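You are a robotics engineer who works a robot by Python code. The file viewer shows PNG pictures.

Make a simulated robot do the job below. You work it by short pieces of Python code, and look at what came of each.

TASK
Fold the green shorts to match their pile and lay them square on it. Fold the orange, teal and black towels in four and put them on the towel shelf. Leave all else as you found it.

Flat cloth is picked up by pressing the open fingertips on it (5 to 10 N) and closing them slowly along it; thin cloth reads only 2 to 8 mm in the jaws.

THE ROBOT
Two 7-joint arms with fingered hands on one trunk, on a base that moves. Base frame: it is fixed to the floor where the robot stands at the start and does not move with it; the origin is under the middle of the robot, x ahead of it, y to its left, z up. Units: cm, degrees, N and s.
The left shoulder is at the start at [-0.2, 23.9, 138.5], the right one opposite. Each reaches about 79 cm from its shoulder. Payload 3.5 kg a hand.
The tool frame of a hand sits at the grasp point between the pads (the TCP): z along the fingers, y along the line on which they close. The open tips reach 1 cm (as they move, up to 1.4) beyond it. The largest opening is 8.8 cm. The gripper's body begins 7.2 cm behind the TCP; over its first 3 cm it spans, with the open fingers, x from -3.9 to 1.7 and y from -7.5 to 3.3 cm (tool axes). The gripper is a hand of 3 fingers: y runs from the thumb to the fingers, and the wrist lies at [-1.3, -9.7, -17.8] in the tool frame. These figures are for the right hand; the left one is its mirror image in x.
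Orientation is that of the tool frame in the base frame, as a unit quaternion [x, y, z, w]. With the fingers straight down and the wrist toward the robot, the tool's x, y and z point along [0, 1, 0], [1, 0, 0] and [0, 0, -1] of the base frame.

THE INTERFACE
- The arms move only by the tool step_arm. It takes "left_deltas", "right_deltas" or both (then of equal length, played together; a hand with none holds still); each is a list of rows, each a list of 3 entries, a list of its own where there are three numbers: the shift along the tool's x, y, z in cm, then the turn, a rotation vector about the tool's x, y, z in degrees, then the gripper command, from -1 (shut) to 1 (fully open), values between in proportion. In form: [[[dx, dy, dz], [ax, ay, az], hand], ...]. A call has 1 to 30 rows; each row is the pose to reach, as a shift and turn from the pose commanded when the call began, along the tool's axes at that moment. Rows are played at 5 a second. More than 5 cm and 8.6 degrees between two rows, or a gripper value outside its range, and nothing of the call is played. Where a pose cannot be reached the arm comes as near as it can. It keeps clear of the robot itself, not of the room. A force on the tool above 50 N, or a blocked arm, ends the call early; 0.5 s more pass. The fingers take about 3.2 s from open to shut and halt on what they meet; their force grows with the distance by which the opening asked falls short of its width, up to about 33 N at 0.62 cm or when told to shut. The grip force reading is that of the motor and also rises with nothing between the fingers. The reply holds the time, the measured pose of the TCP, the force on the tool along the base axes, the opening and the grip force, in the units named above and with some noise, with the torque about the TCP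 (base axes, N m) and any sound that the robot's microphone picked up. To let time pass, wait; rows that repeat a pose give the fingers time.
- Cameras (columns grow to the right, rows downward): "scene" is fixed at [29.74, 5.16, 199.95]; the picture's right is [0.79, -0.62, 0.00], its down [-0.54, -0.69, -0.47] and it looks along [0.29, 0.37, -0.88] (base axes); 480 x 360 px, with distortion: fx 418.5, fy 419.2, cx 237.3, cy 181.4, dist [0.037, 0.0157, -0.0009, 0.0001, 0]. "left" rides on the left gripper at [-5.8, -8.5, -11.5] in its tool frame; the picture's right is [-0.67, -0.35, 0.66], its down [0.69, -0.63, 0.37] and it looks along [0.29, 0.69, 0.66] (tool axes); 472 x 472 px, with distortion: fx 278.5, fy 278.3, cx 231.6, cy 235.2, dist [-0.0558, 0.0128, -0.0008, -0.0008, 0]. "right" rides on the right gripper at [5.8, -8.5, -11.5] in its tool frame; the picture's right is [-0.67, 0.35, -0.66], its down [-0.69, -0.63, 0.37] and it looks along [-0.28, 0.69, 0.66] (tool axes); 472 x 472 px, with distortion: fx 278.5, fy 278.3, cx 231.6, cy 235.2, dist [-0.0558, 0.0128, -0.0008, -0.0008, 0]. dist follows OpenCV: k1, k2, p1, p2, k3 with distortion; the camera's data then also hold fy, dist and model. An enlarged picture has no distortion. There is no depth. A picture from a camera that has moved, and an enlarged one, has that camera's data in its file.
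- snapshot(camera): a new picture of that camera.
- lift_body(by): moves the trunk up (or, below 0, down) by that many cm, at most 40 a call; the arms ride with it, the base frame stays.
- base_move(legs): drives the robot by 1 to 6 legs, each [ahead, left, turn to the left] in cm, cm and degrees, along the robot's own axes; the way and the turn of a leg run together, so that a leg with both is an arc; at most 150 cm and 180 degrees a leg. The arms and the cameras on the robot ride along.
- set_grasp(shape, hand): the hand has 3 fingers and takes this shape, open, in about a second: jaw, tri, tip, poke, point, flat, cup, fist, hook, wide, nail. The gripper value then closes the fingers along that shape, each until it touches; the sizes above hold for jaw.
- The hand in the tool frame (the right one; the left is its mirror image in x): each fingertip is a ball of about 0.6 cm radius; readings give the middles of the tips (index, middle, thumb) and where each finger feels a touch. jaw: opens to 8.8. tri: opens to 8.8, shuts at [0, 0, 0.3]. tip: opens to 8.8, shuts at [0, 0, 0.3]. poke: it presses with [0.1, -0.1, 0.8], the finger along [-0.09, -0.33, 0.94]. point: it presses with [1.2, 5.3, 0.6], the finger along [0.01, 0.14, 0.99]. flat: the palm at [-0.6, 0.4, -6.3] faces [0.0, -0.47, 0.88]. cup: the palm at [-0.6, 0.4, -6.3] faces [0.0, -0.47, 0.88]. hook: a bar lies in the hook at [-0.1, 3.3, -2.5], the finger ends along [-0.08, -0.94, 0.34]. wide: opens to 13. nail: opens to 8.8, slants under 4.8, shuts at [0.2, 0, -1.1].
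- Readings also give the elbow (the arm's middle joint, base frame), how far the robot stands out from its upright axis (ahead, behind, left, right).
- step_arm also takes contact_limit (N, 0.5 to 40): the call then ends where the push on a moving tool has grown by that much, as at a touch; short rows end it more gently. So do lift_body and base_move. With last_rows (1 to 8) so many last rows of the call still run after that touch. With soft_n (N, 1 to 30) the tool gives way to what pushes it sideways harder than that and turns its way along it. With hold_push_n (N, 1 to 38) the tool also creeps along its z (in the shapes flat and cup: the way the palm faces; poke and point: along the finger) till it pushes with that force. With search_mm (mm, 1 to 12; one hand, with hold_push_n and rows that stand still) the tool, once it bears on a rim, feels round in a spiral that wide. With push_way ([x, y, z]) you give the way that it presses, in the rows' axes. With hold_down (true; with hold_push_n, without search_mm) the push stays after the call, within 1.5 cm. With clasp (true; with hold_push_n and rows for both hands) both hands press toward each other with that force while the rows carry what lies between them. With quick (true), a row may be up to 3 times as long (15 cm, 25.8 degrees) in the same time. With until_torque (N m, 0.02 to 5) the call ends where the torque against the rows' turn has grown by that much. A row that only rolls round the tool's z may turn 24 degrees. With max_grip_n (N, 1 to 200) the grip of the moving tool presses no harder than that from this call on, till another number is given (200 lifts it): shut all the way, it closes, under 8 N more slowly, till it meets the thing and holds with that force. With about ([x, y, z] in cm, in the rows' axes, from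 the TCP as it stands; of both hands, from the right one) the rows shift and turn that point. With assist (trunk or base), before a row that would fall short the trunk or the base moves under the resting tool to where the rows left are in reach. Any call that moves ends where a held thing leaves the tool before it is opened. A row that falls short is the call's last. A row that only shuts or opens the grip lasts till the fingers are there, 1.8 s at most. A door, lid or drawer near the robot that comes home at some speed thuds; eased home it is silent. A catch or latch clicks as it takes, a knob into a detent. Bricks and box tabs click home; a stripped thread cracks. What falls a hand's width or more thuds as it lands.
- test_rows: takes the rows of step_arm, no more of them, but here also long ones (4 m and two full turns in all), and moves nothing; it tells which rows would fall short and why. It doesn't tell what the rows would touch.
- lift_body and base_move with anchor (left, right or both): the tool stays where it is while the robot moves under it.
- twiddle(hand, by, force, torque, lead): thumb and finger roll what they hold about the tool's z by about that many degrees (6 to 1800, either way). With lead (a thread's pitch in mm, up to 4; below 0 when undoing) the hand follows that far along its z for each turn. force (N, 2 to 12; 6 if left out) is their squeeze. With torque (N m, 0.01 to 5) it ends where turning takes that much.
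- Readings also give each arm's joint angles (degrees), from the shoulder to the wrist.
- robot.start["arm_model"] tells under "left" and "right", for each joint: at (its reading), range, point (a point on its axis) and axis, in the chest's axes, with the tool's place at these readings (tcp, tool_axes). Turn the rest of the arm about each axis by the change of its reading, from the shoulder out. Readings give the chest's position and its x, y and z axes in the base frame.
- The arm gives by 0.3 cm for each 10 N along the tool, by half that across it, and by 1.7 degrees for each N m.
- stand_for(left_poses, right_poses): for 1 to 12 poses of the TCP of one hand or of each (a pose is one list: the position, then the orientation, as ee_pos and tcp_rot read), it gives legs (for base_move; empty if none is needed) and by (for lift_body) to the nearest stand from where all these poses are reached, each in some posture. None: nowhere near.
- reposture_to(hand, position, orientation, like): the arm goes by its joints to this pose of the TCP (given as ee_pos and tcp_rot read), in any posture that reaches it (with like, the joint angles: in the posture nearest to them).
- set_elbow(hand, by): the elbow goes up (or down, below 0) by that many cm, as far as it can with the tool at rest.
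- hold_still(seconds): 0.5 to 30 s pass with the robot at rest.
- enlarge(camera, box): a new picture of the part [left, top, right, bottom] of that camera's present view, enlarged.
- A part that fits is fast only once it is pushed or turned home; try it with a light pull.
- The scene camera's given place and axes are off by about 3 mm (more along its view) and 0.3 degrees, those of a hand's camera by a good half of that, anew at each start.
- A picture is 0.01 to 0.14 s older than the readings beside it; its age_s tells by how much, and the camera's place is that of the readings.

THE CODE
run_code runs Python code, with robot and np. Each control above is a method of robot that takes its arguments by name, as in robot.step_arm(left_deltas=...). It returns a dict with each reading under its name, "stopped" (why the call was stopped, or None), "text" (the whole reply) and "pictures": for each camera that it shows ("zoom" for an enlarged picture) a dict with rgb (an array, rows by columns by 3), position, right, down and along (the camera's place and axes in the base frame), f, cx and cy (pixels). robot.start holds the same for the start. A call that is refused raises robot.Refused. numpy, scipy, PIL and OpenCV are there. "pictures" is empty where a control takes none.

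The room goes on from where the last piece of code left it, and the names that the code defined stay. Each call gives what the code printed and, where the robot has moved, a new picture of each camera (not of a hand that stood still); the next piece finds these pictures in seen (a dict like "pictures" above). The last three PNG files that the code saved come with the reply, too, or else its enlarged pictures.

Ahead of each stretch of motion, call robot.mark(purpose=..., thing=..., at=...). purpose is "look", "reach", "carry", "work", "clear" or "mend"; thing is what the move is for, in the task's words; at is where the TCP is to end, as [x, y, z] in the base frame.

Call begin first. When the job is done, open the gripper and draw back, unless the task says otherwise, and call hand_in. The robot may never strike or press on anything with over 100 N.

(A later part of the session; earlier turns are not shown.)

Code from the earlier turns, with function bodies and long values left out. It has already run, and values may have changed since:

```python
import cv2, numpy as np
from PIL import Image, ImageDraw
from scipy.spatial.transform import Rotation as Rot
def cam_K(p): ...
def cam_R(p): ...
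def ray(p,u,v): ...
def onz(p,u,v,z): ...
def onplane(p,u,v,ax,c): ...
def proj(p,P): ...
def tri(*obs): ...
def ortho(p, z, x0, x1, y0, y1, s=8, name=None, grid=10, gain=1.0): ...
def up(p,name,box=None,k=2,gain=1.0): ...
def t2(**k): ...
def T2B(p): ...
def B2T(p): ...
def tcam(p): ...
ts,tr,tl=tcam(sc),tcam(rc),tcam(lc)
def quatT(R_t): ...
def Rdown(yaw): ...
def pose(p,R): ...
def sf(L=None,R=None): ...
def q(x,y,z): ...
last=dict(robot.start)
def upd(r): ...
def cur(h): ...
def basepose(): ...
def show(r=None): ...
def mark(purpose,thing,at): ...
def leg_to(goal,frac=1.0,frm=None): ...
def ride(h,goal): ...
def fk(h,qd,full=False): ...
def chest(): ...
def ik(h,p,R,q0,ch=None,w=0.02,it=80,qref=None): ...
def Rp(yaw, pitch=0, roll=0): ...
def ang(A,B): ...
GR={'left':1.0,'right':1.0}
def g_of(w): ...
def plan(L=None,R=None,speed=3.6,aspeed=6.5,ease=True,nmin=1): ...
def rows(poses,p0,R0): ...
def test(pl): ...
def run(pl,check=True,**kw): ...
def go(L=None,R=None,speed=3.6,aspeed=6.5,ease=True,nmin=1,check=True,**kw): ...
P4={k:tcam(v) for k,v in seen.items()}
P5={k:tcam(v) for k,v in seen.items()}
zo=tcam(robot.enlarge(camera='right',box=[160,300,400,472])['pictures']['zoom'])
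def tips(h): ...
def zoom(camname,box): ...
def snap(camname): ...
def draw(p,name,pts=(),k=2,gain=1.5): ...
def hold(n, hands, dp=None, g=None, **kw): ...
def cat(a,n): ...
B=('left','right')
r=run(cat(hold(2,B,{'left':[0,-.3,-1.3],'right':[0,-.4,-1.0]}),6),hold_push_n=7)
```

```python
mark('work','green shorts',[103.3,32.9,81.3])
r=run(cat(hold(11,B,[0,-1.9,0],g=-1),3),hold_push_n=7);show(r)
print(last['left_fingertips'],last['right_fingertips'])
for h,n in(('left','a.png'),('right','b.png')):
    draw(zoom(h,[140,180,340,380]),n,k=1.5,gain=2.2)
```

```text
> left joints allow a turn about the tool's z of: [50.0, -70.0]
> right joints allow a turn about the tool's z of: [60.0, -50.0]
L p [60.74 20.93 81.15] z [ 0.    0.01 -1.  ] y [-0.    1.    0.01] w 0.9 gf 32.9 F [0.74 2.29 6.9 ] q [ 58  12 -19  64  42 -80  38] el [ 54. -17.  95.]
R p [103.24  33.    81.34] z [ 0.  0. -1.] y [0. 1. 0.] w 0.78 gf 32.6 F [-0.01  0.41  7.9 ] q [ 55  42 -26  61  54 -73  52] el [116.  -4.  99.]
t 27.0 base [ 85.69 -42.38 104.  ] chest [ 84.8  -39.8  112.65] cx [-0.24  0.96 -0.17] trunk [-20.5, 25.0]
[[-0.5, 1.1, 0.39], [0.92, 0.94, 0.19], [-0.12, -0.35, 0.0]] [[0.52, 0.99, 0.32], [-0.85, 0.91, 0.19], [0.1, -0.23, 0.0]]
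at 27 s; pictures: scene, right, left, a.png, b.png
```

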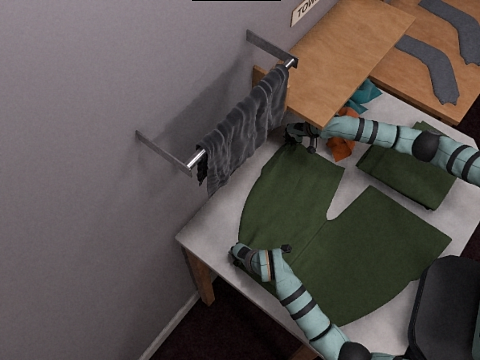

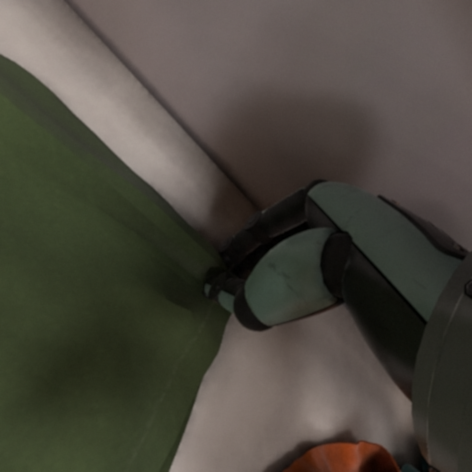

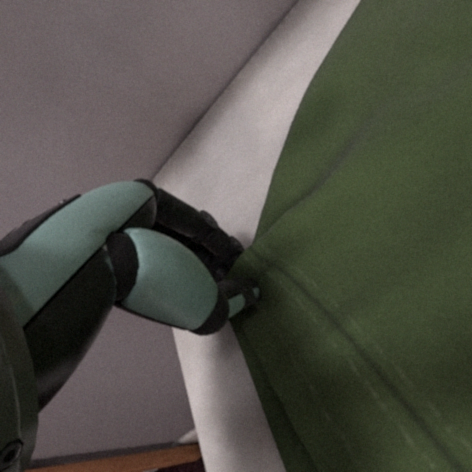

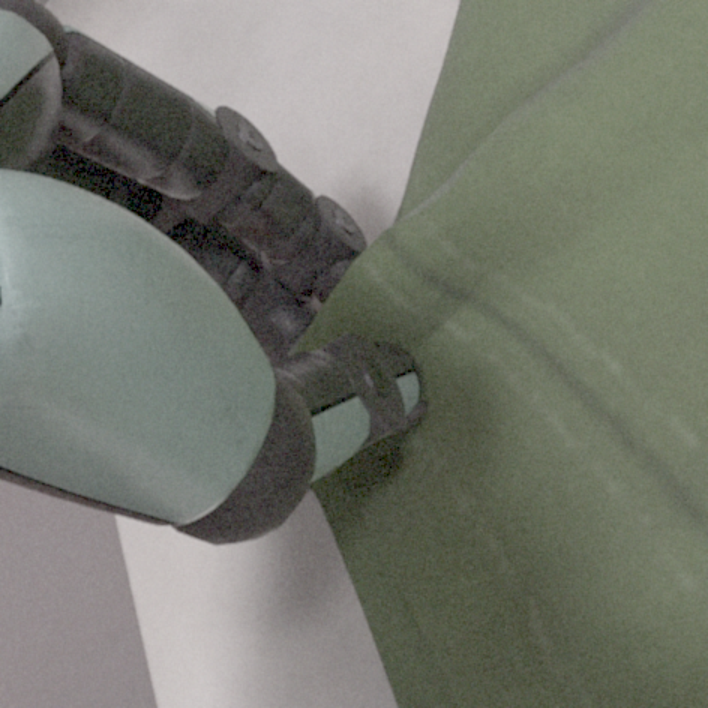

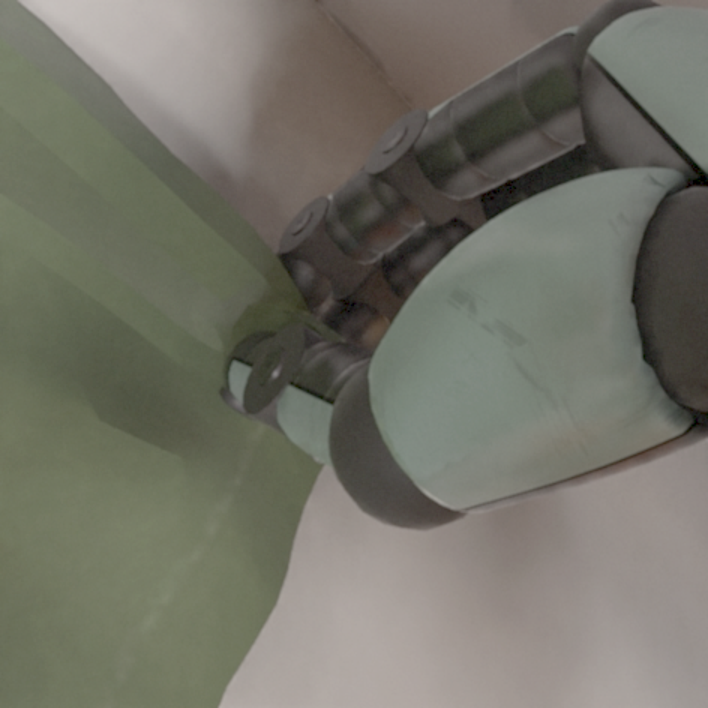

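```python
def top(name='a.png',z=80.5,box=(50,145,-32,45),s=9,grid=10,gain=1.5,px=None):
    x0,x1,y0,y1=box
    uv=proj(ts,[[x,y,z] for x in(x0,x1) for y in(y0,y1)])
    b=[max(0,uv[:,0].min()),max(0,uv[:,1].min()),min(480,uv[:,0].max()),min(360,uv[:,1].max())]
    p=zoom('scene',px or b);ortho(p,z,x0,x1,y0,y1,s=s,name=name,grid=grid,gain=gain);return p
_=top(box=(50,120,-32,45),s=11,grid=5)
```

```text
at 27 s; pictures: a.png
```

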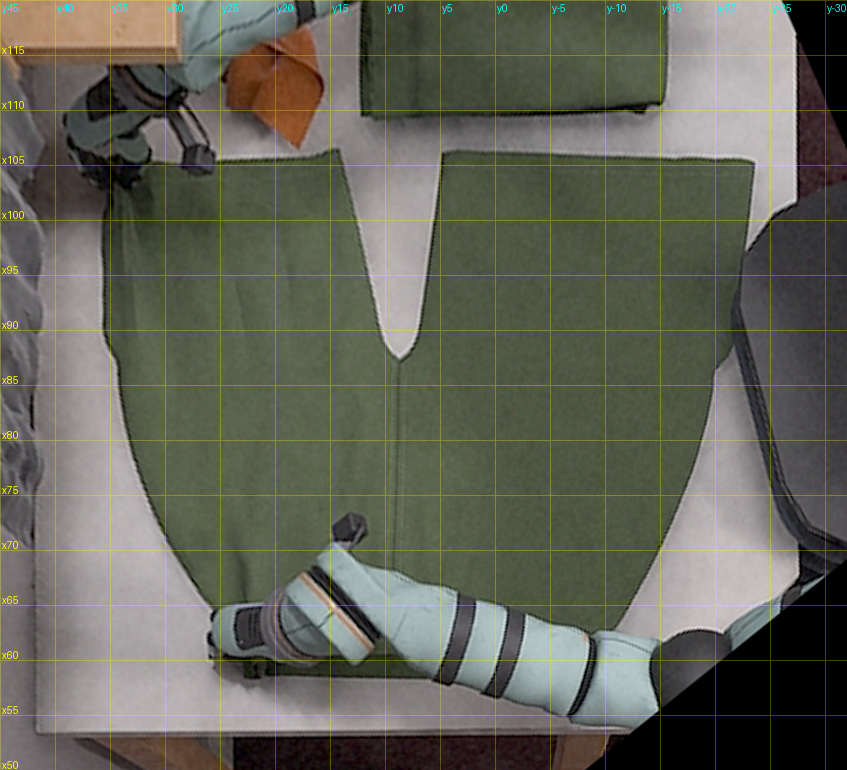

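```python
mark('work','green shorts',[103,17,92])
r=go(L=[([60.7,19.8,84.3],Rp(90),None),([60.7,18.5,86],Rp(90,2),None),([60.7,16,88.5],Rp(90,6),None)],R=[([103.2,30,84.3],Rp(90),None),([103.1,24.5,86],Rp(90,2),None),([103,17,92],Rp(90,8),None)],speed=2.6);show(r)
for h,n in(('left','a.png'),('right','b.png')):
    draw(zoom(h,[110,150,370,410]),n,k=1.5,gain=2)
```

```text
> left joints allow a turn about the tool's z of: [100.0, -120.0]
> right joints allow a turn about the tool's z of: [40.0, -300.0]
L p [60.61 16.05 88.11] z [-0.    0.09 -1.  ] y [-0.    1.    0.09] w 0.41 gf 32.9 F [ 1.58 -0.27 -0.1 ] q [ 50  15 -15  91  46 -99  47] el [ 52. -20.  92.]
R p [103.13  16.95  91.71] z [ 0.    0.13 -0.99] y [-0.    0.99  0.13] w 0.7 gf 33.4 F [-0.25  0.26 -0.3 ] q [  33   58  -15  120   65 -105   87] el [126. -11.  98.]
t 29.3 base [ 85.69 -42.38 104.  ] chest [ 84.81 -39.65 112.64] cx [-0.24  0.96 -0.17] trunk [-20.5, 25.0]
at 30 s; pictures: scene, right, left, a.png, b.png
```

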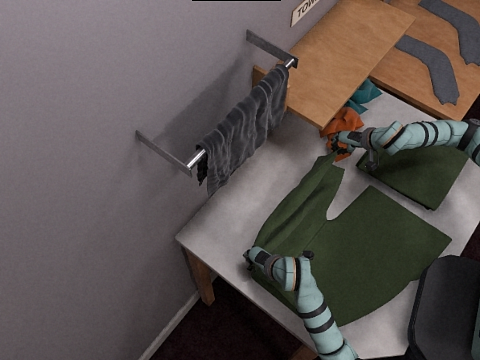

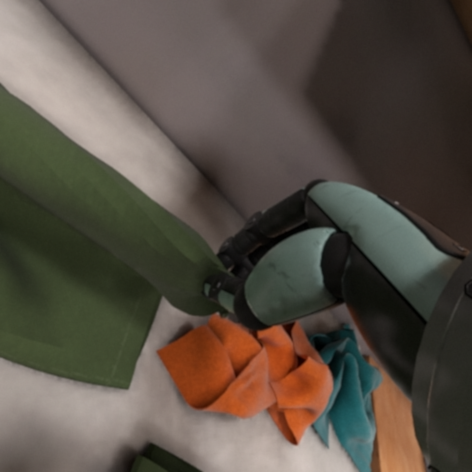

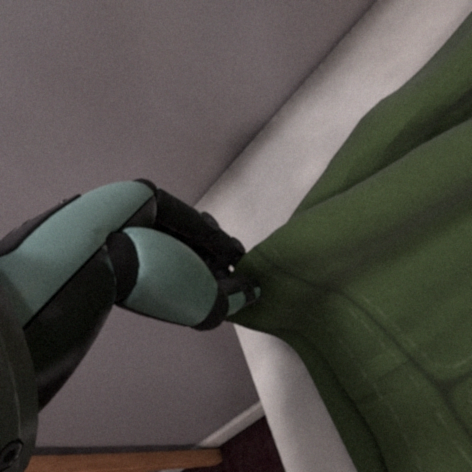

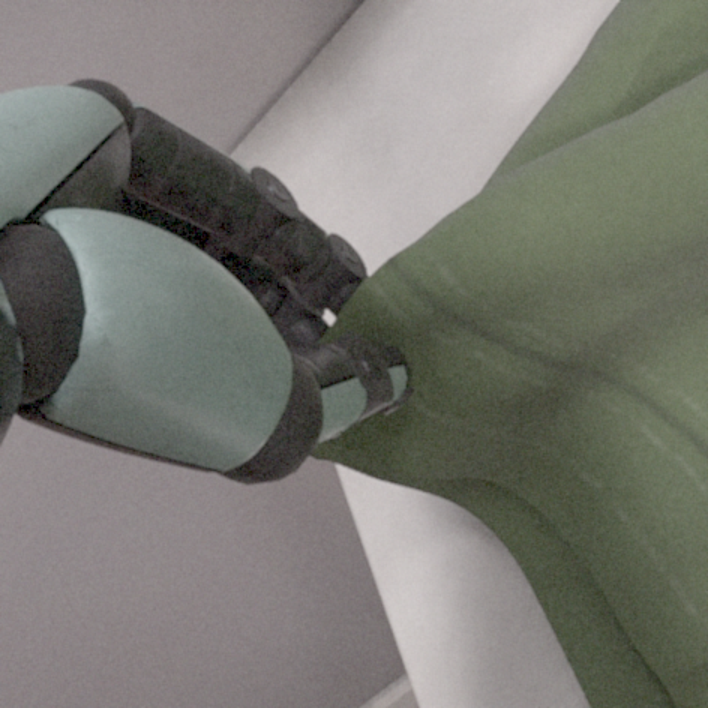

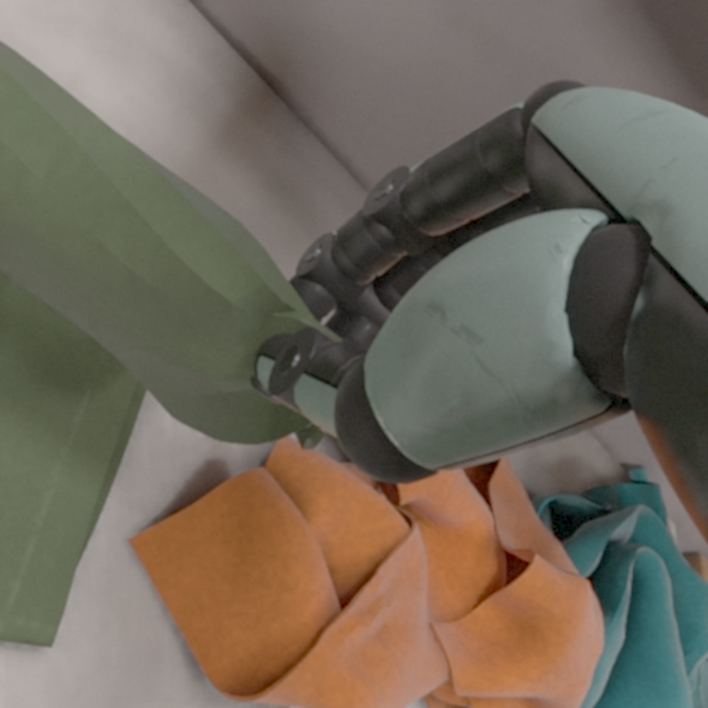

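```python
def goal_for(dth,pivot,new):
    b=basepose();Rz=Rot.from_euler('z',dth,degrees=True).as_matrix()[:2,:2]
    g=Rz@(b[:2]-np.array(pivot[:2]))+np.array(new[:2]);return [g[0],g[1],b[2]+dth]
def chest_at(goal,dz=0,dfw=0):
    b=basepose();c,C=chest();Rz=Rot.from_euler('z',goal[2]-b[2],degrees=True).as_matrix()
    a=np.radians(goal[2]);return Rz@(c-[b[0],b[1],0])+[goal[0]+dfw*np.cos(a),goal[1]+dfw*np.sin(a),dz],Rz@C
mid=(cur('left')[0]+cur('right')[0])/2
goal=goal_for(-13,mid,mid+[0,-17.5,0]);print(goal,ride('left',goal),ride('right',goal))
for pit in (10,25):
  for h,p in(('left',[60.7,-5,83]),('right',[102.8,-16,83])):
    qq,e1,e2,pts=ik(h,p,Rp(90,pit),last[h+'_joint angles'],ch=chest_at(goal));print(pit,h,qq,round(e1,1),round(e2,1),pts[3])
mark('work','green shorts',ride('right',goal))
r=upd(robot.base_move(legs=[leg_to(goal)]));show(r)
_=top(box=(50,120,-32,45),s=11,grid=5)
```

```text
[np.float64(72.34500636275165), np.float64(-59.22583781435433), np.float64(91.0)] [61.05  3.35 88.11] [102.69  -5.35  91.71]
10 left [  31.67   11.73  -21.85  110.     26.74 -100.92   62.73] 0.0 0.0 [ 44.54 -38.23  85.45]
10 right [  1.05  60.91  -9.63 134.75  43.4  -76.11  71.24] 0.0 0.0 [122.21 -50.8   96.65]
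25 left [ 24.39  14.51 -27.22 113.63   6.15 -80.71  61.91] 0.0 0.0 [ 42.75 -41.99  84.15]
25 right [ -8.56  56.63 -10.37 135.83  14.33 -58.67  73.55] 0.0 0.0 [121.13 -55.4   95.28]
L p [61.05  2.94 88.1 ] z [ 0.02  0.09 -1.  ] y [0.23 0.97 0.1 ] w 0.41 gf 33.1 F [ 0.47 -0.62  0.4 ] q [ 50  15 -15  91  46 -98  47] el [ 45. -30.  92.]
R p [102.59  -5.78  91.62] z [ 0.03  0.13 -0.99] y [0.22 0.97 0.13] w 0.7 gf 33.0 F [-0.2   0.46 -0.4 ] q [  33   58  -15  120   64 -105   87] el [119. -38.  98.]
t 31.9 base [ 72.1 -59.1  91.3] chest [ 71.94 -56.81 112.65] cx [-0.02  0.99 -0.17] trunk [-20.4, 25.0]
at 32 s; pictures: scene, right, left, a.png
```

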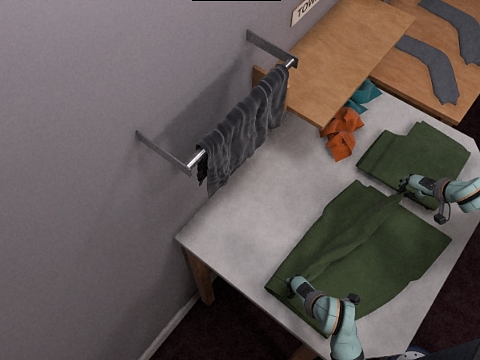

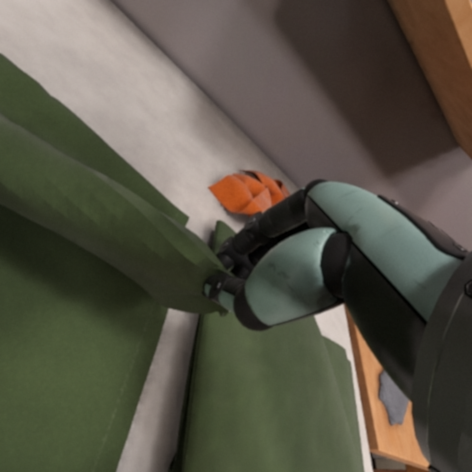

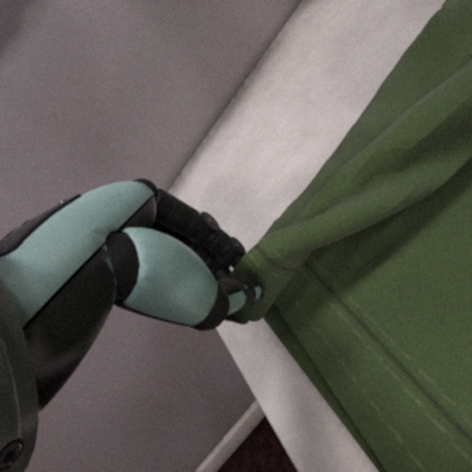

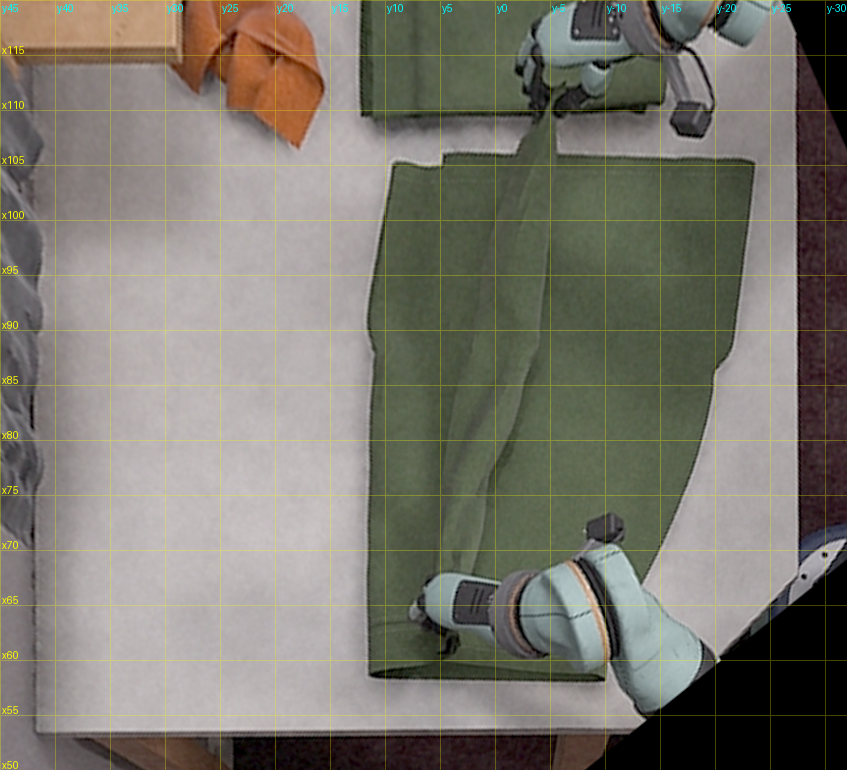

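```python
draw(zoom('scene',[330,160,430,250]),'a.png',k=2,gain=2.2)
draw(zoom('scene',[255,240,345,320]),'b.png',k=2,gain=2.2)
draw(zoom('left',[190,210,330,350]),'c.png',k=1.6,gain=2.2)
```

```text
at 32 s; pictures: a.png, b.png, c.png
```

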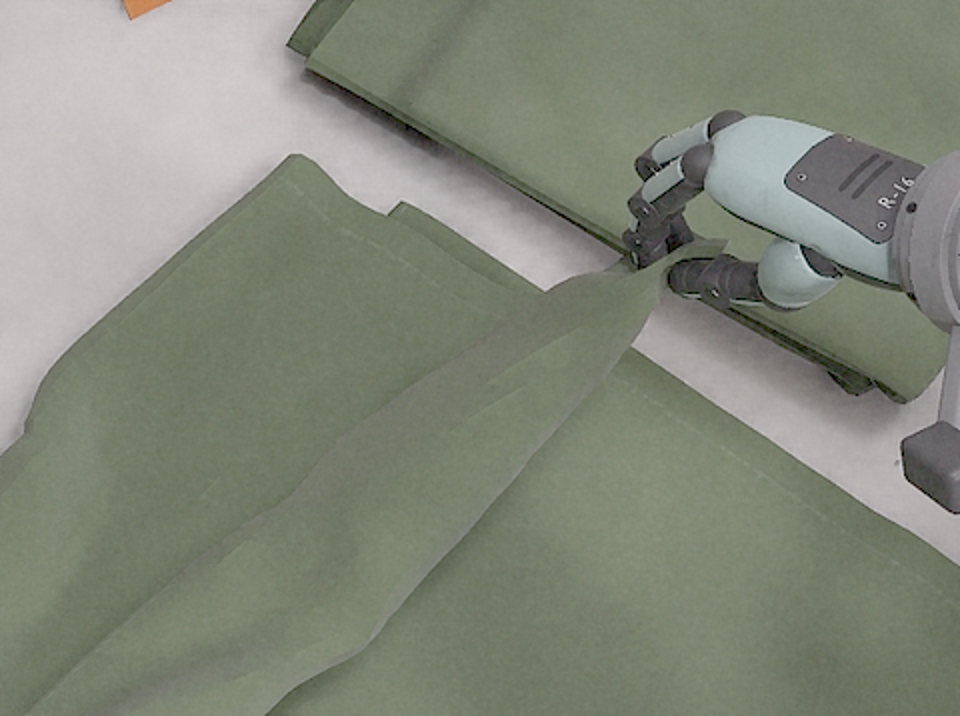

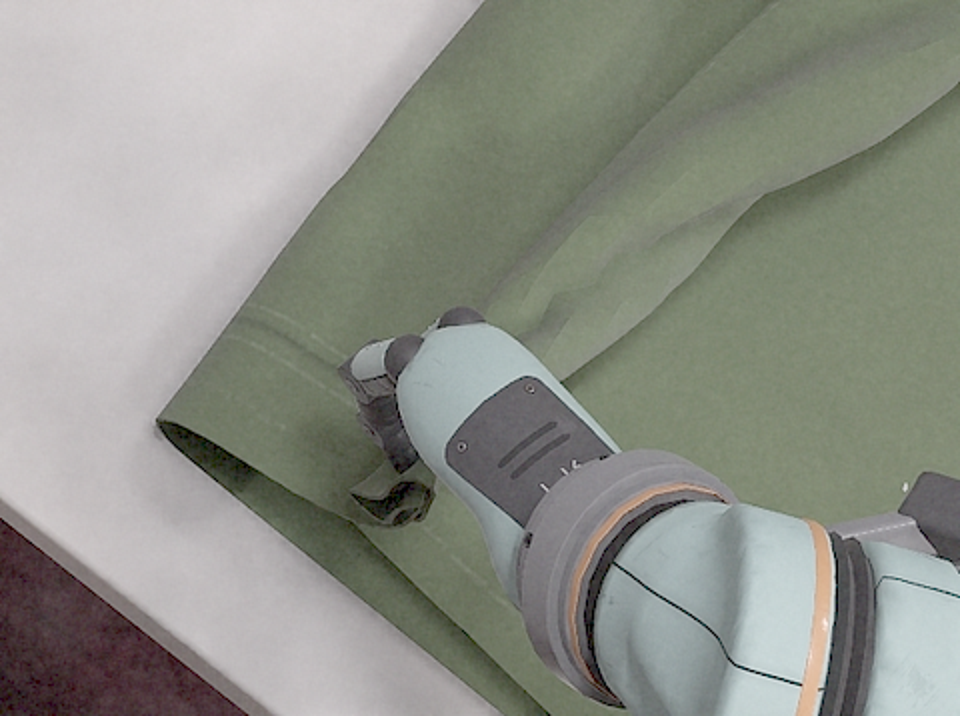

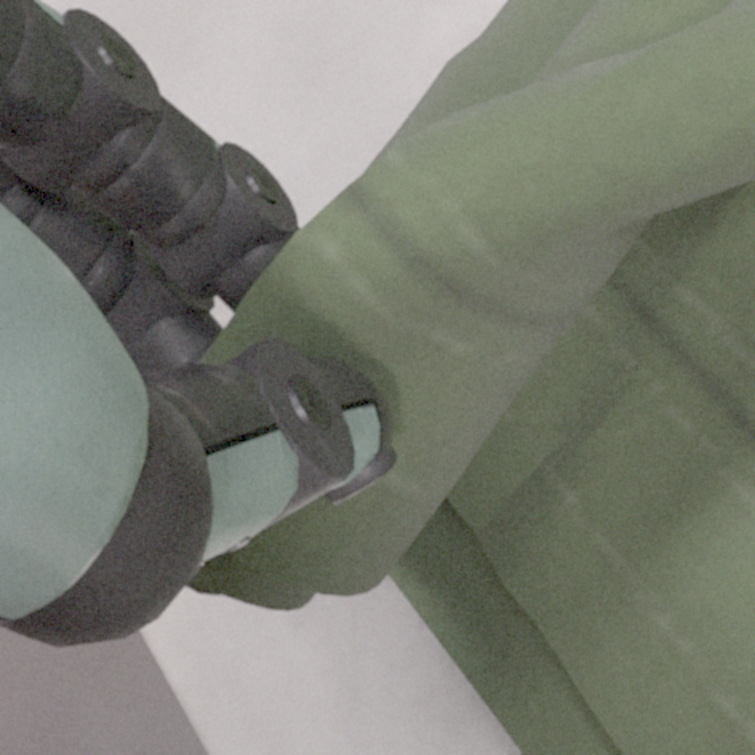

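```python
mark('work','green shorts',[102.6,-15.5,83.8])
r=go(L=[([60.8,-1.5,86.3],Rp(85,20),None),([60.6,-4.8,83.6],Rp(90,30),None)],R=[([102.7,-12,88],Rp(85,20),None),([102.7,-15.5,83.8],Rp(90,30),None)],speed=2.6);show(r)
_=top(box=(50,120,-32,25),s=12,grid=5,gain=2)
draw(zoom('scene',[250,160,470,350]),'b.png',k=2,gain=2.2)
```

```text
> left joints allow a turn about the tool's z of: [360.0, -30.0]
> right joints allow a turn about the tool's z of: [80.0, -60.0]
L p [60.64 -4.82 83.61] z [-0.    0.5  -0.87] y [0.   0.87 0.5 ] w 0.38 gf 33.4 F [0.82 0.01 0.4 ] q [ 24  15 -28 113   0 -75  62] el [ 42. -43.  84.]
R p [102.67 -15.5   83.81] z [ 0.    0.5  -0.86] y [0.   0.86 0.5 ] w 0.58 gf 32.6 F [-1.3   1.02  0.8 ] q [ -9  55 -10 135   7 -54  74] el [120. -57.  95.]
t 33.8 base [ 72.1  -59.09  91.3 ] chest [ 71.94 -56.93 112.65] cx [-0.02  0.99 -0.17] trunk [-20.4, 25.0]
at 34 s; pictures: scene, right, left, a.png, b.png
```

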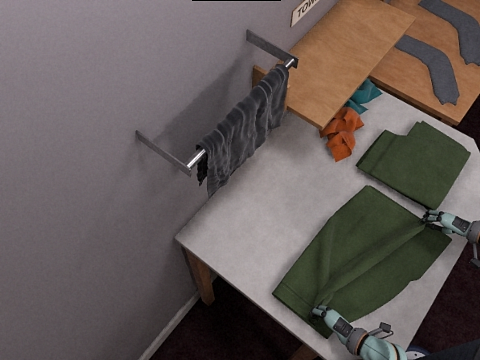

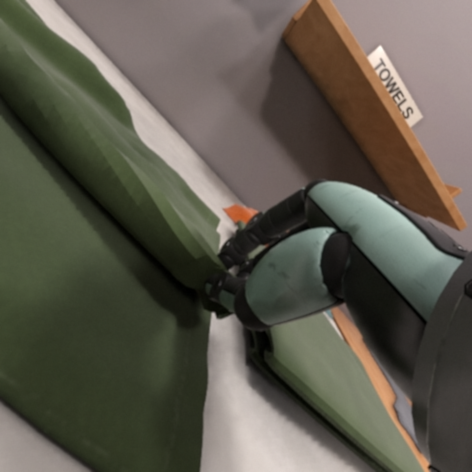

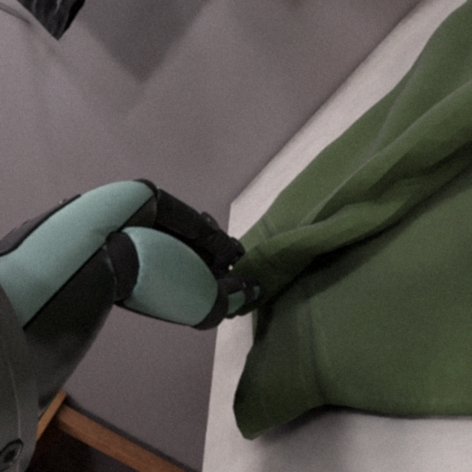

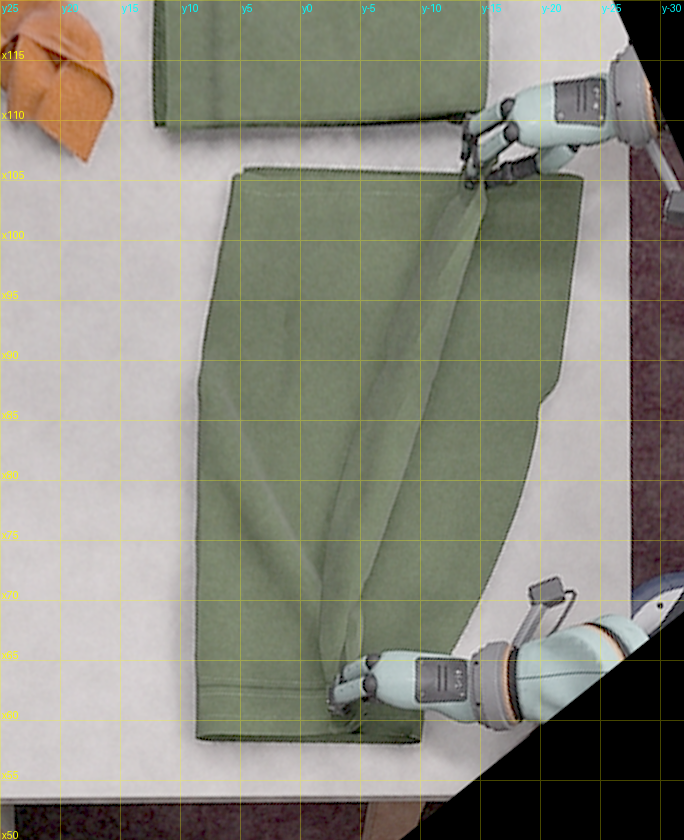

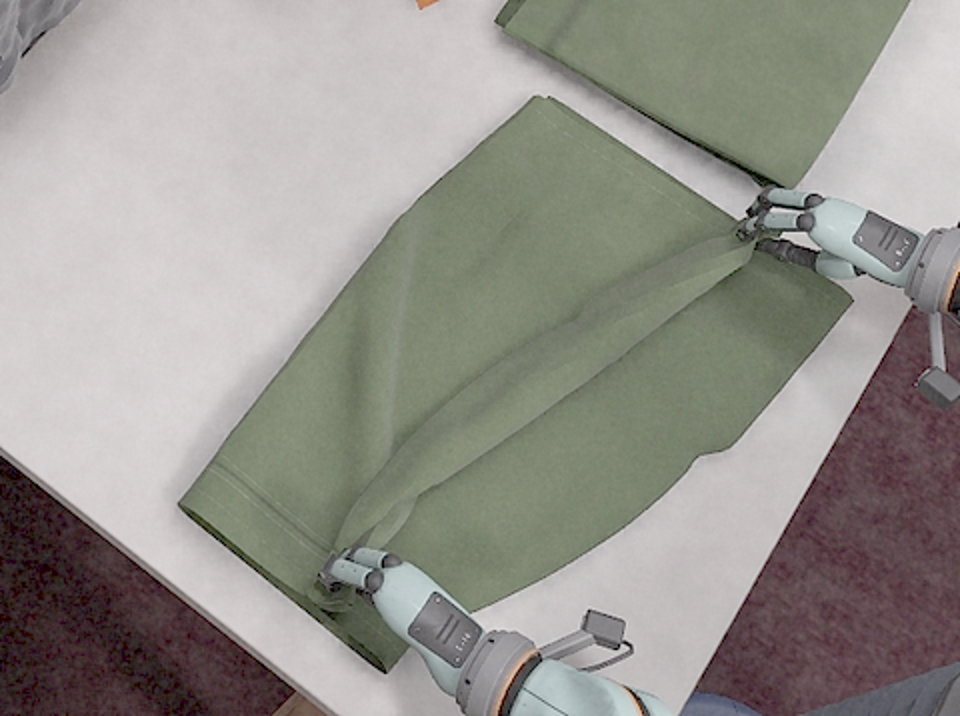

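```python
mark('work','green shorts',[102.7,-17.6,83.4])
r=run(cat(hold(6,B,{'left':[0,-1.6,-.2],'right':[0,-2.1,-.4]},g=g_of(3)),2));show(r)
print(tips('left'),tips('right'))
draw(zoom('scene',[250,160,470,350]),'a.png',k=2,gain=2.2)
for h,n in(('left','b.png'),('right','c.png')):
    draw(zoom(h,[110,150,370,410]),n,k=1.5,gain=2)
```

```text
> left joints allow a turn about the tool's z of: [360.0, -30.0]
> right joints allow a turn about the tool's z of: [80.0, -70.0]
L p [60.6  -6.44 83.42] z [-0.    0.5  -0.87] y [-0.    0.87  0.5 ] w 2.87 gf 0.1 F [0.41 0.01 0.9 ] q [ 21  14 -29 116  -2 -76  62] el [ 42. -44.  84.]
R p [102.65 -17.63  83.4 ] z [ 0.    0.5  -0.86] y [0.   0.86 0.5 ] w 2.64 gf 0.0 F [0.22 1.39 0.1 ] q [-14  54  -9 137   4 -52  74] el [120. -59.  95.]
t 35.5 base [ 72.1  -59.09  91.3 ] chest [ 71.93 -57.   112.65] cx [-0.02  0.99 -0.17] trunk [-20.4, 25.0]
[[61.08 -4.49 84.2 ]
 [59.69 -4.46 84.25]
 [60.44 -8.21 82.17]] [[102.2  -15.64  84.29]
 [103.59 -15.6   84.15]
 [102.64 -19.3   82.08]]
at 36 s; pictures: scene, right, left, a.png, b.png, c.png
```

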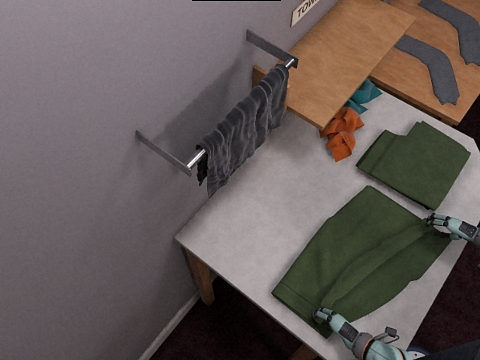

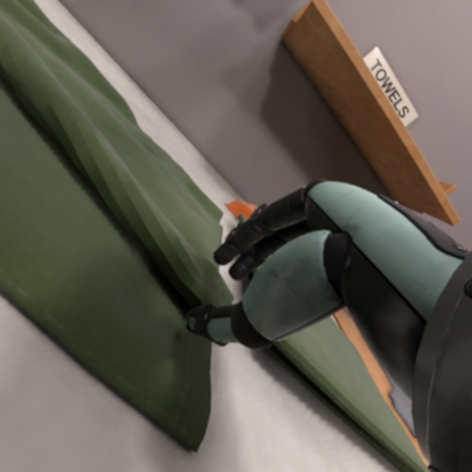

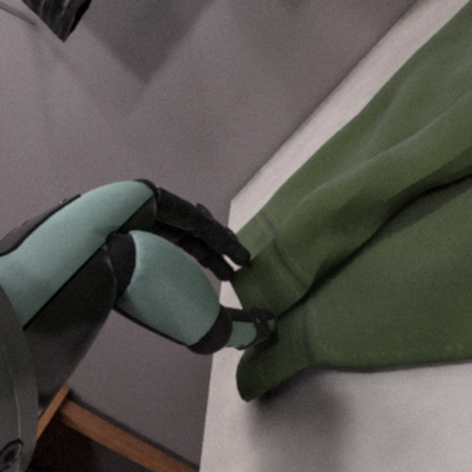

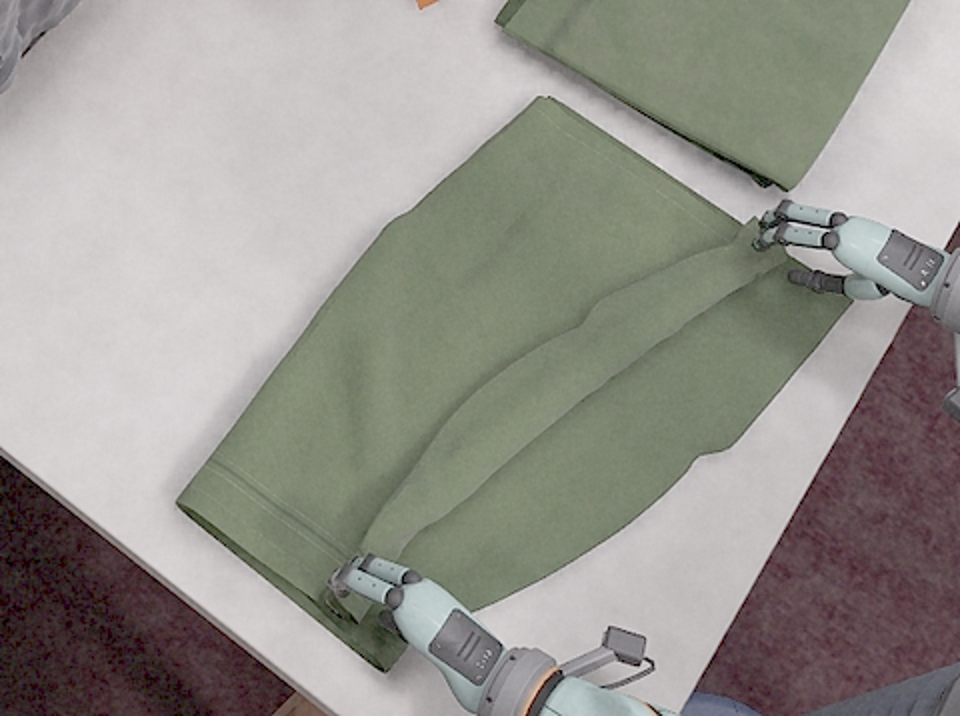

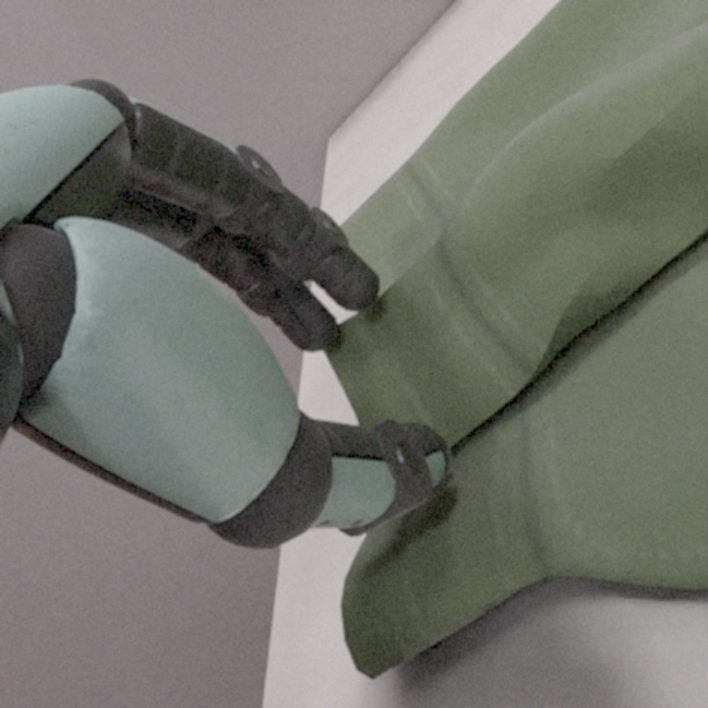

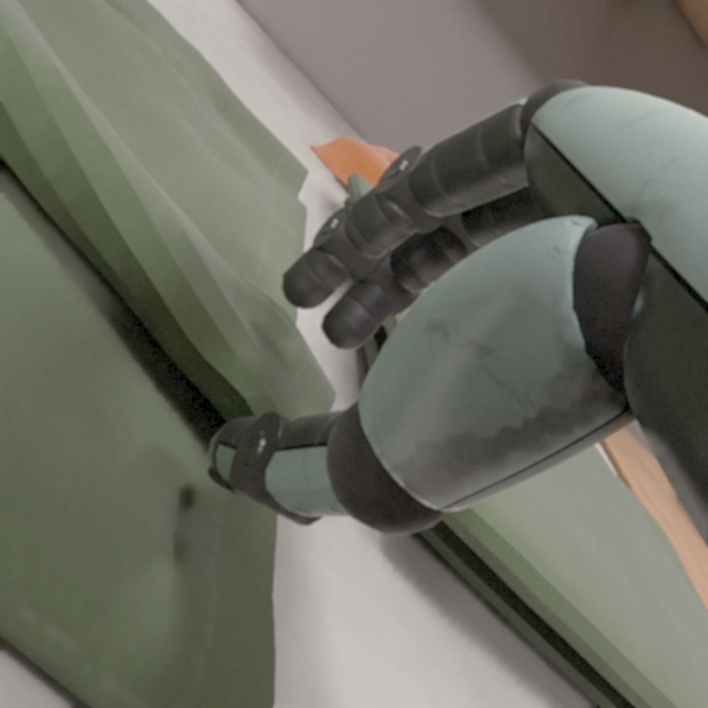

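```python
_=top(box=(54,110,-28,14),s=17,grid=5,gain=2.2,z=81.5)
zl=zoom('left',[240,60,472,330]);draw(zl,'b.png',k=1.8,gain=2.2)
zr=zoom('right',[0,20,260,340]);draw(zr,'c.png',k=1.8,gain=2.2)
```

```text
at 36 s; pictures: a.png, b.png, c.png
```

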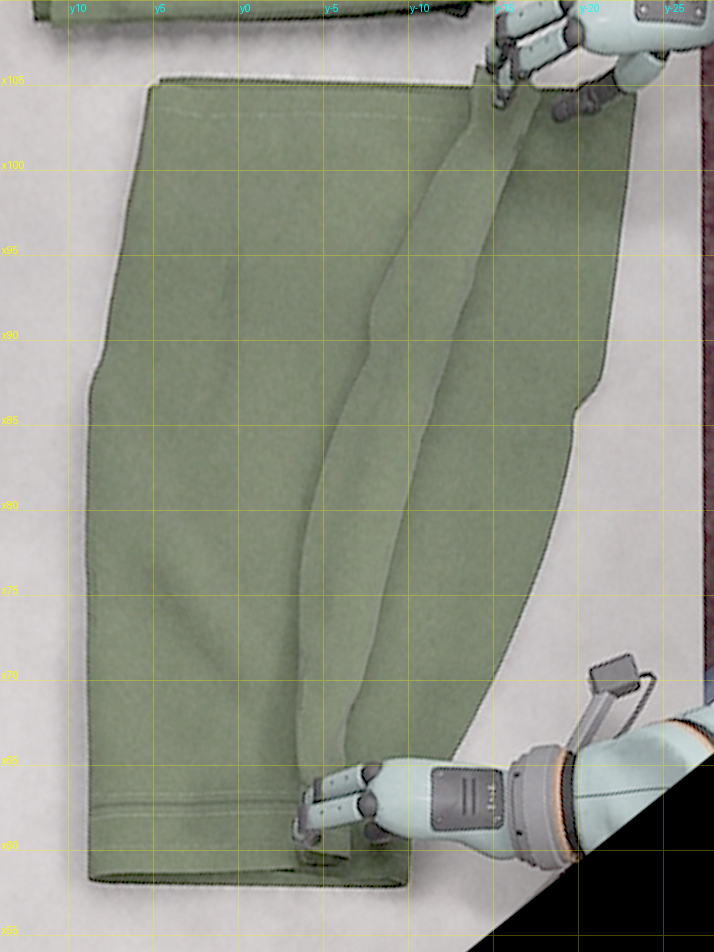

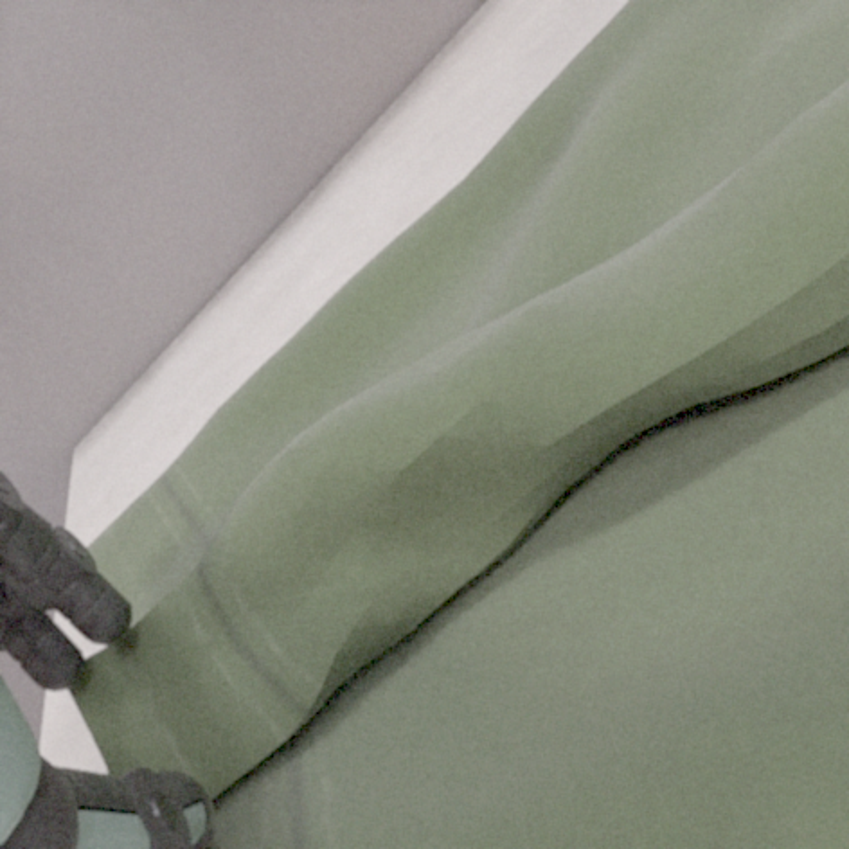

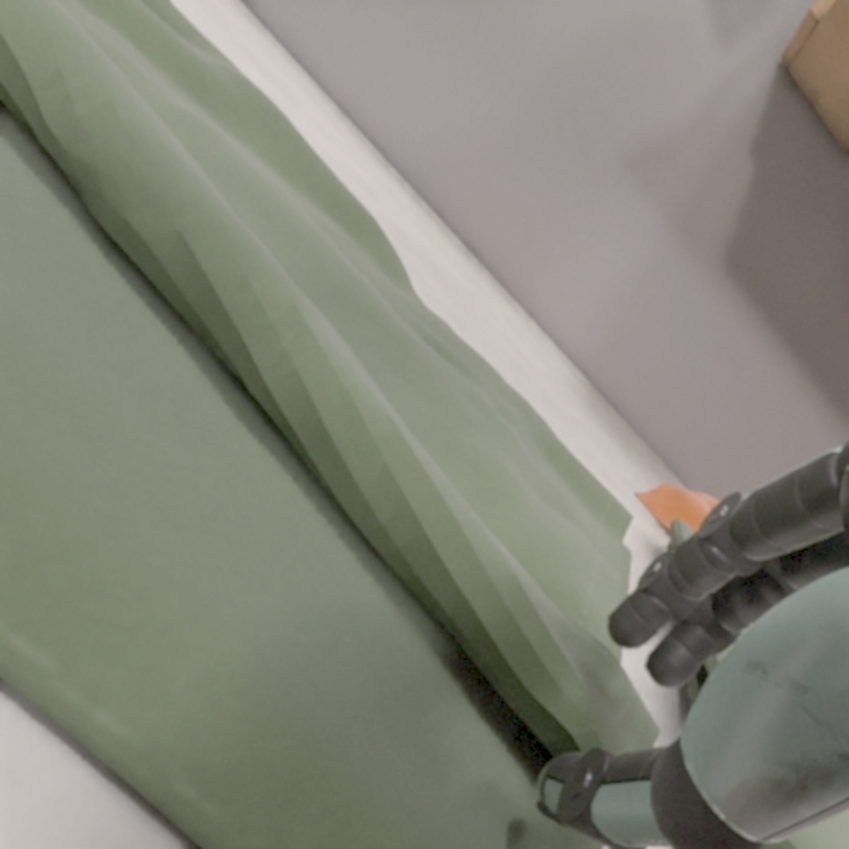

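```python
mark('mend','green shorts',[92,-10.5,82.6])
def tcp_for_tip(tip,R,off): return np.array(tip,float)-R@np.array(off,float)
RL,RR=Rp(88,-7),Rp(80,-7)
pL=tcp_for_tip([72,-0.8,81.75],RL,[0.15,4.45,.25]);pR=tcp_for_tip([93.5,-6,81.75],RR,[-0.2,4.45,.25]);print(pL,pR)
g8=g_of(7.8)
r=go(L=[([62,-6.5,86.5],Rp(90,22),g_of(4)),(pL+[-1,0,4],Rp(88,0),g8),(pL,RL,g8)],R=[([101.5,-17,86.5],Rp(88,22),g_of(4)),(pR+[1,0,4],Rp(81,0),g8),(pR,RR,g8)],speed=3);show(r)
print(tips('left'),tips('right'))
for h,n in(('left','b.png'),('right','c.png')):
    draw(zoom(h,[110,150,370,410]),n,k=1.5,gain=2)
```

```text
[72.   -5.19 82.54] [ 92.54 -10.28  82.54]
> left joints allow a turn about the tool's z of: [120.0, -50.0]
> right joints allow a turn about the tool's z of: [30.0, -170.0]
L p [71.99 -5.19 82.55] z [-0.01 -0.12 -0.99] y [ 0.04  0.99 -0.12] w 7.95 gf 0.1 F [ 0.28 -0.58  0.1 ] q [  55    9  -36   88   51 -116   86] el [ 49. -30.  92.]
R p [ 92.54 -10.34  82.54] z [-0.02 -0.12 -0.99] y [ 0.17  0.98 -0.12] w 7.92 gf 0.1 F [0.57 0.69 0.4 ] q [  34   40  -25  118   66 -121   95] el [112. -37.  92.]
t 37.6 base [ 72.1  -59.09  91.3 ] chest [ 71.94 -56.82 112.66] cx [-0.02  0.99 -0.17] trunk [-20.4, 25.0]
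[[72.61 -0.72 81.63]
 [71.25 -0.72 81.72]
 [71.83 -9.79 82.79]] [[ 92.84  -5.87  81.62]
 [ 94.18  -6.12  81.66]
 [ 91.81 -14.8   82.77]]
at 38 s; pictures: scene, right, left, b.png, c.png
```

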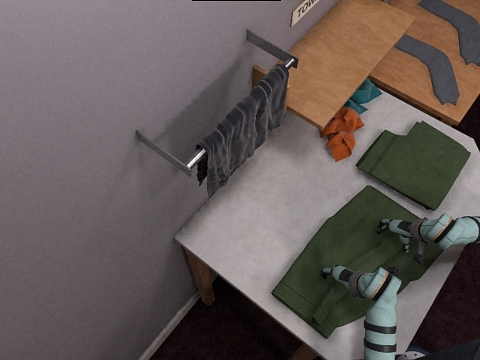

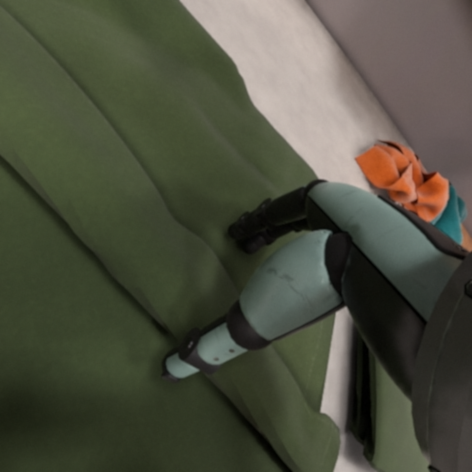

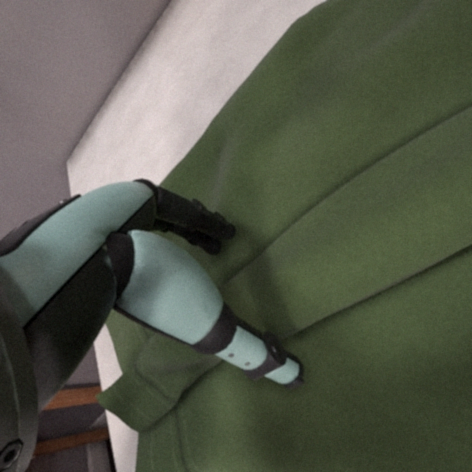

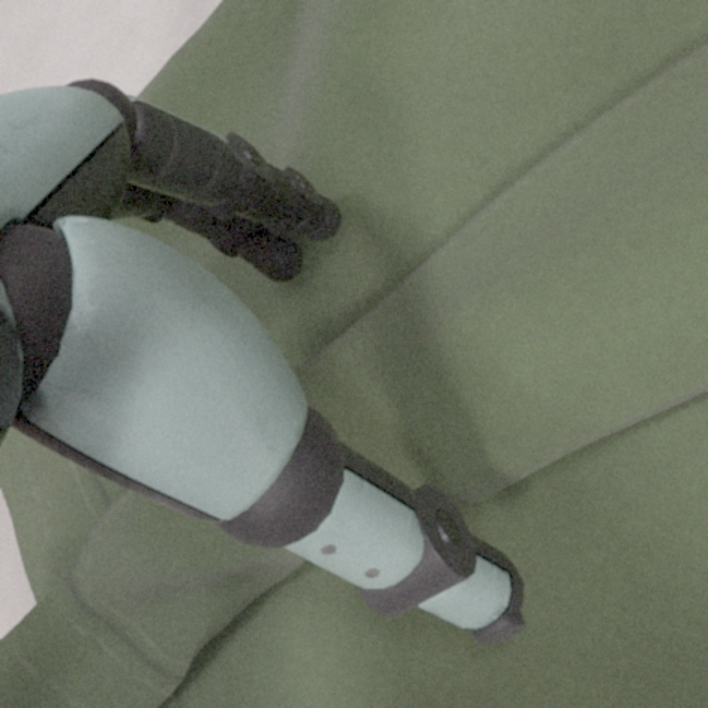

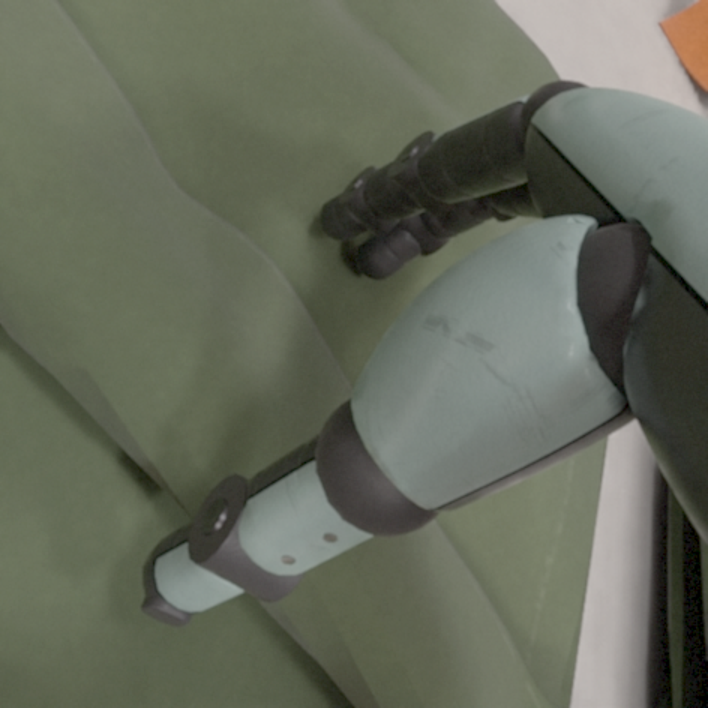

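```python
mark('mend','green shorts',[91,-18,82.4])
r=go(L=[(pL+[0,-2,-.2],None,None),(pL+[-.6,-7.5,-.1],None,None)],R=[(pR+[-.4,-2,-.2],None,None),(pR+[-1.5,-8,-.1],None,None)],speed=1.3);show(r)
for h,n in(('left','b.png'),('right','c.png')):
    draw(zoom(h,[60,100,420,460]),n,k=1.5,gain=2)
```

```text
> left joints allow a turn about the tool's z of: [180.0, -30.0]
> right joints allow a turn about the tool's z of: [10.0, -320.0]
L p [ 71.38 -12.71  82.44] z [-0.   -0.12 -0.99] y [ 0.04  0.99 -0.12] w 7.95 gf 0.1 F [-0.7   0.06 -1.1 ] q [  48   14  -44  106   60 -129  103] el [ 46. -32.  90.]
R p [ 91.07 -18.22  82.42] z [-0.02 -0.12 -0.99] y [ 0.17  0.98 -0.12] w 7.95 gf 0.0 F [0.63 0.06 0.3 ] q [  26   40  -27  134   69 -132  109] el [113. -41.  90.]
t 39.6 base [ 72.1  -59.09  91.3 ] chest [ 71.92 -56.87 112.63] cx [-0.02  0.99 -0.17] trunk [-20.4, 25.0]
at 40 s; pictures: scene, right, left, b.png, c.png
```

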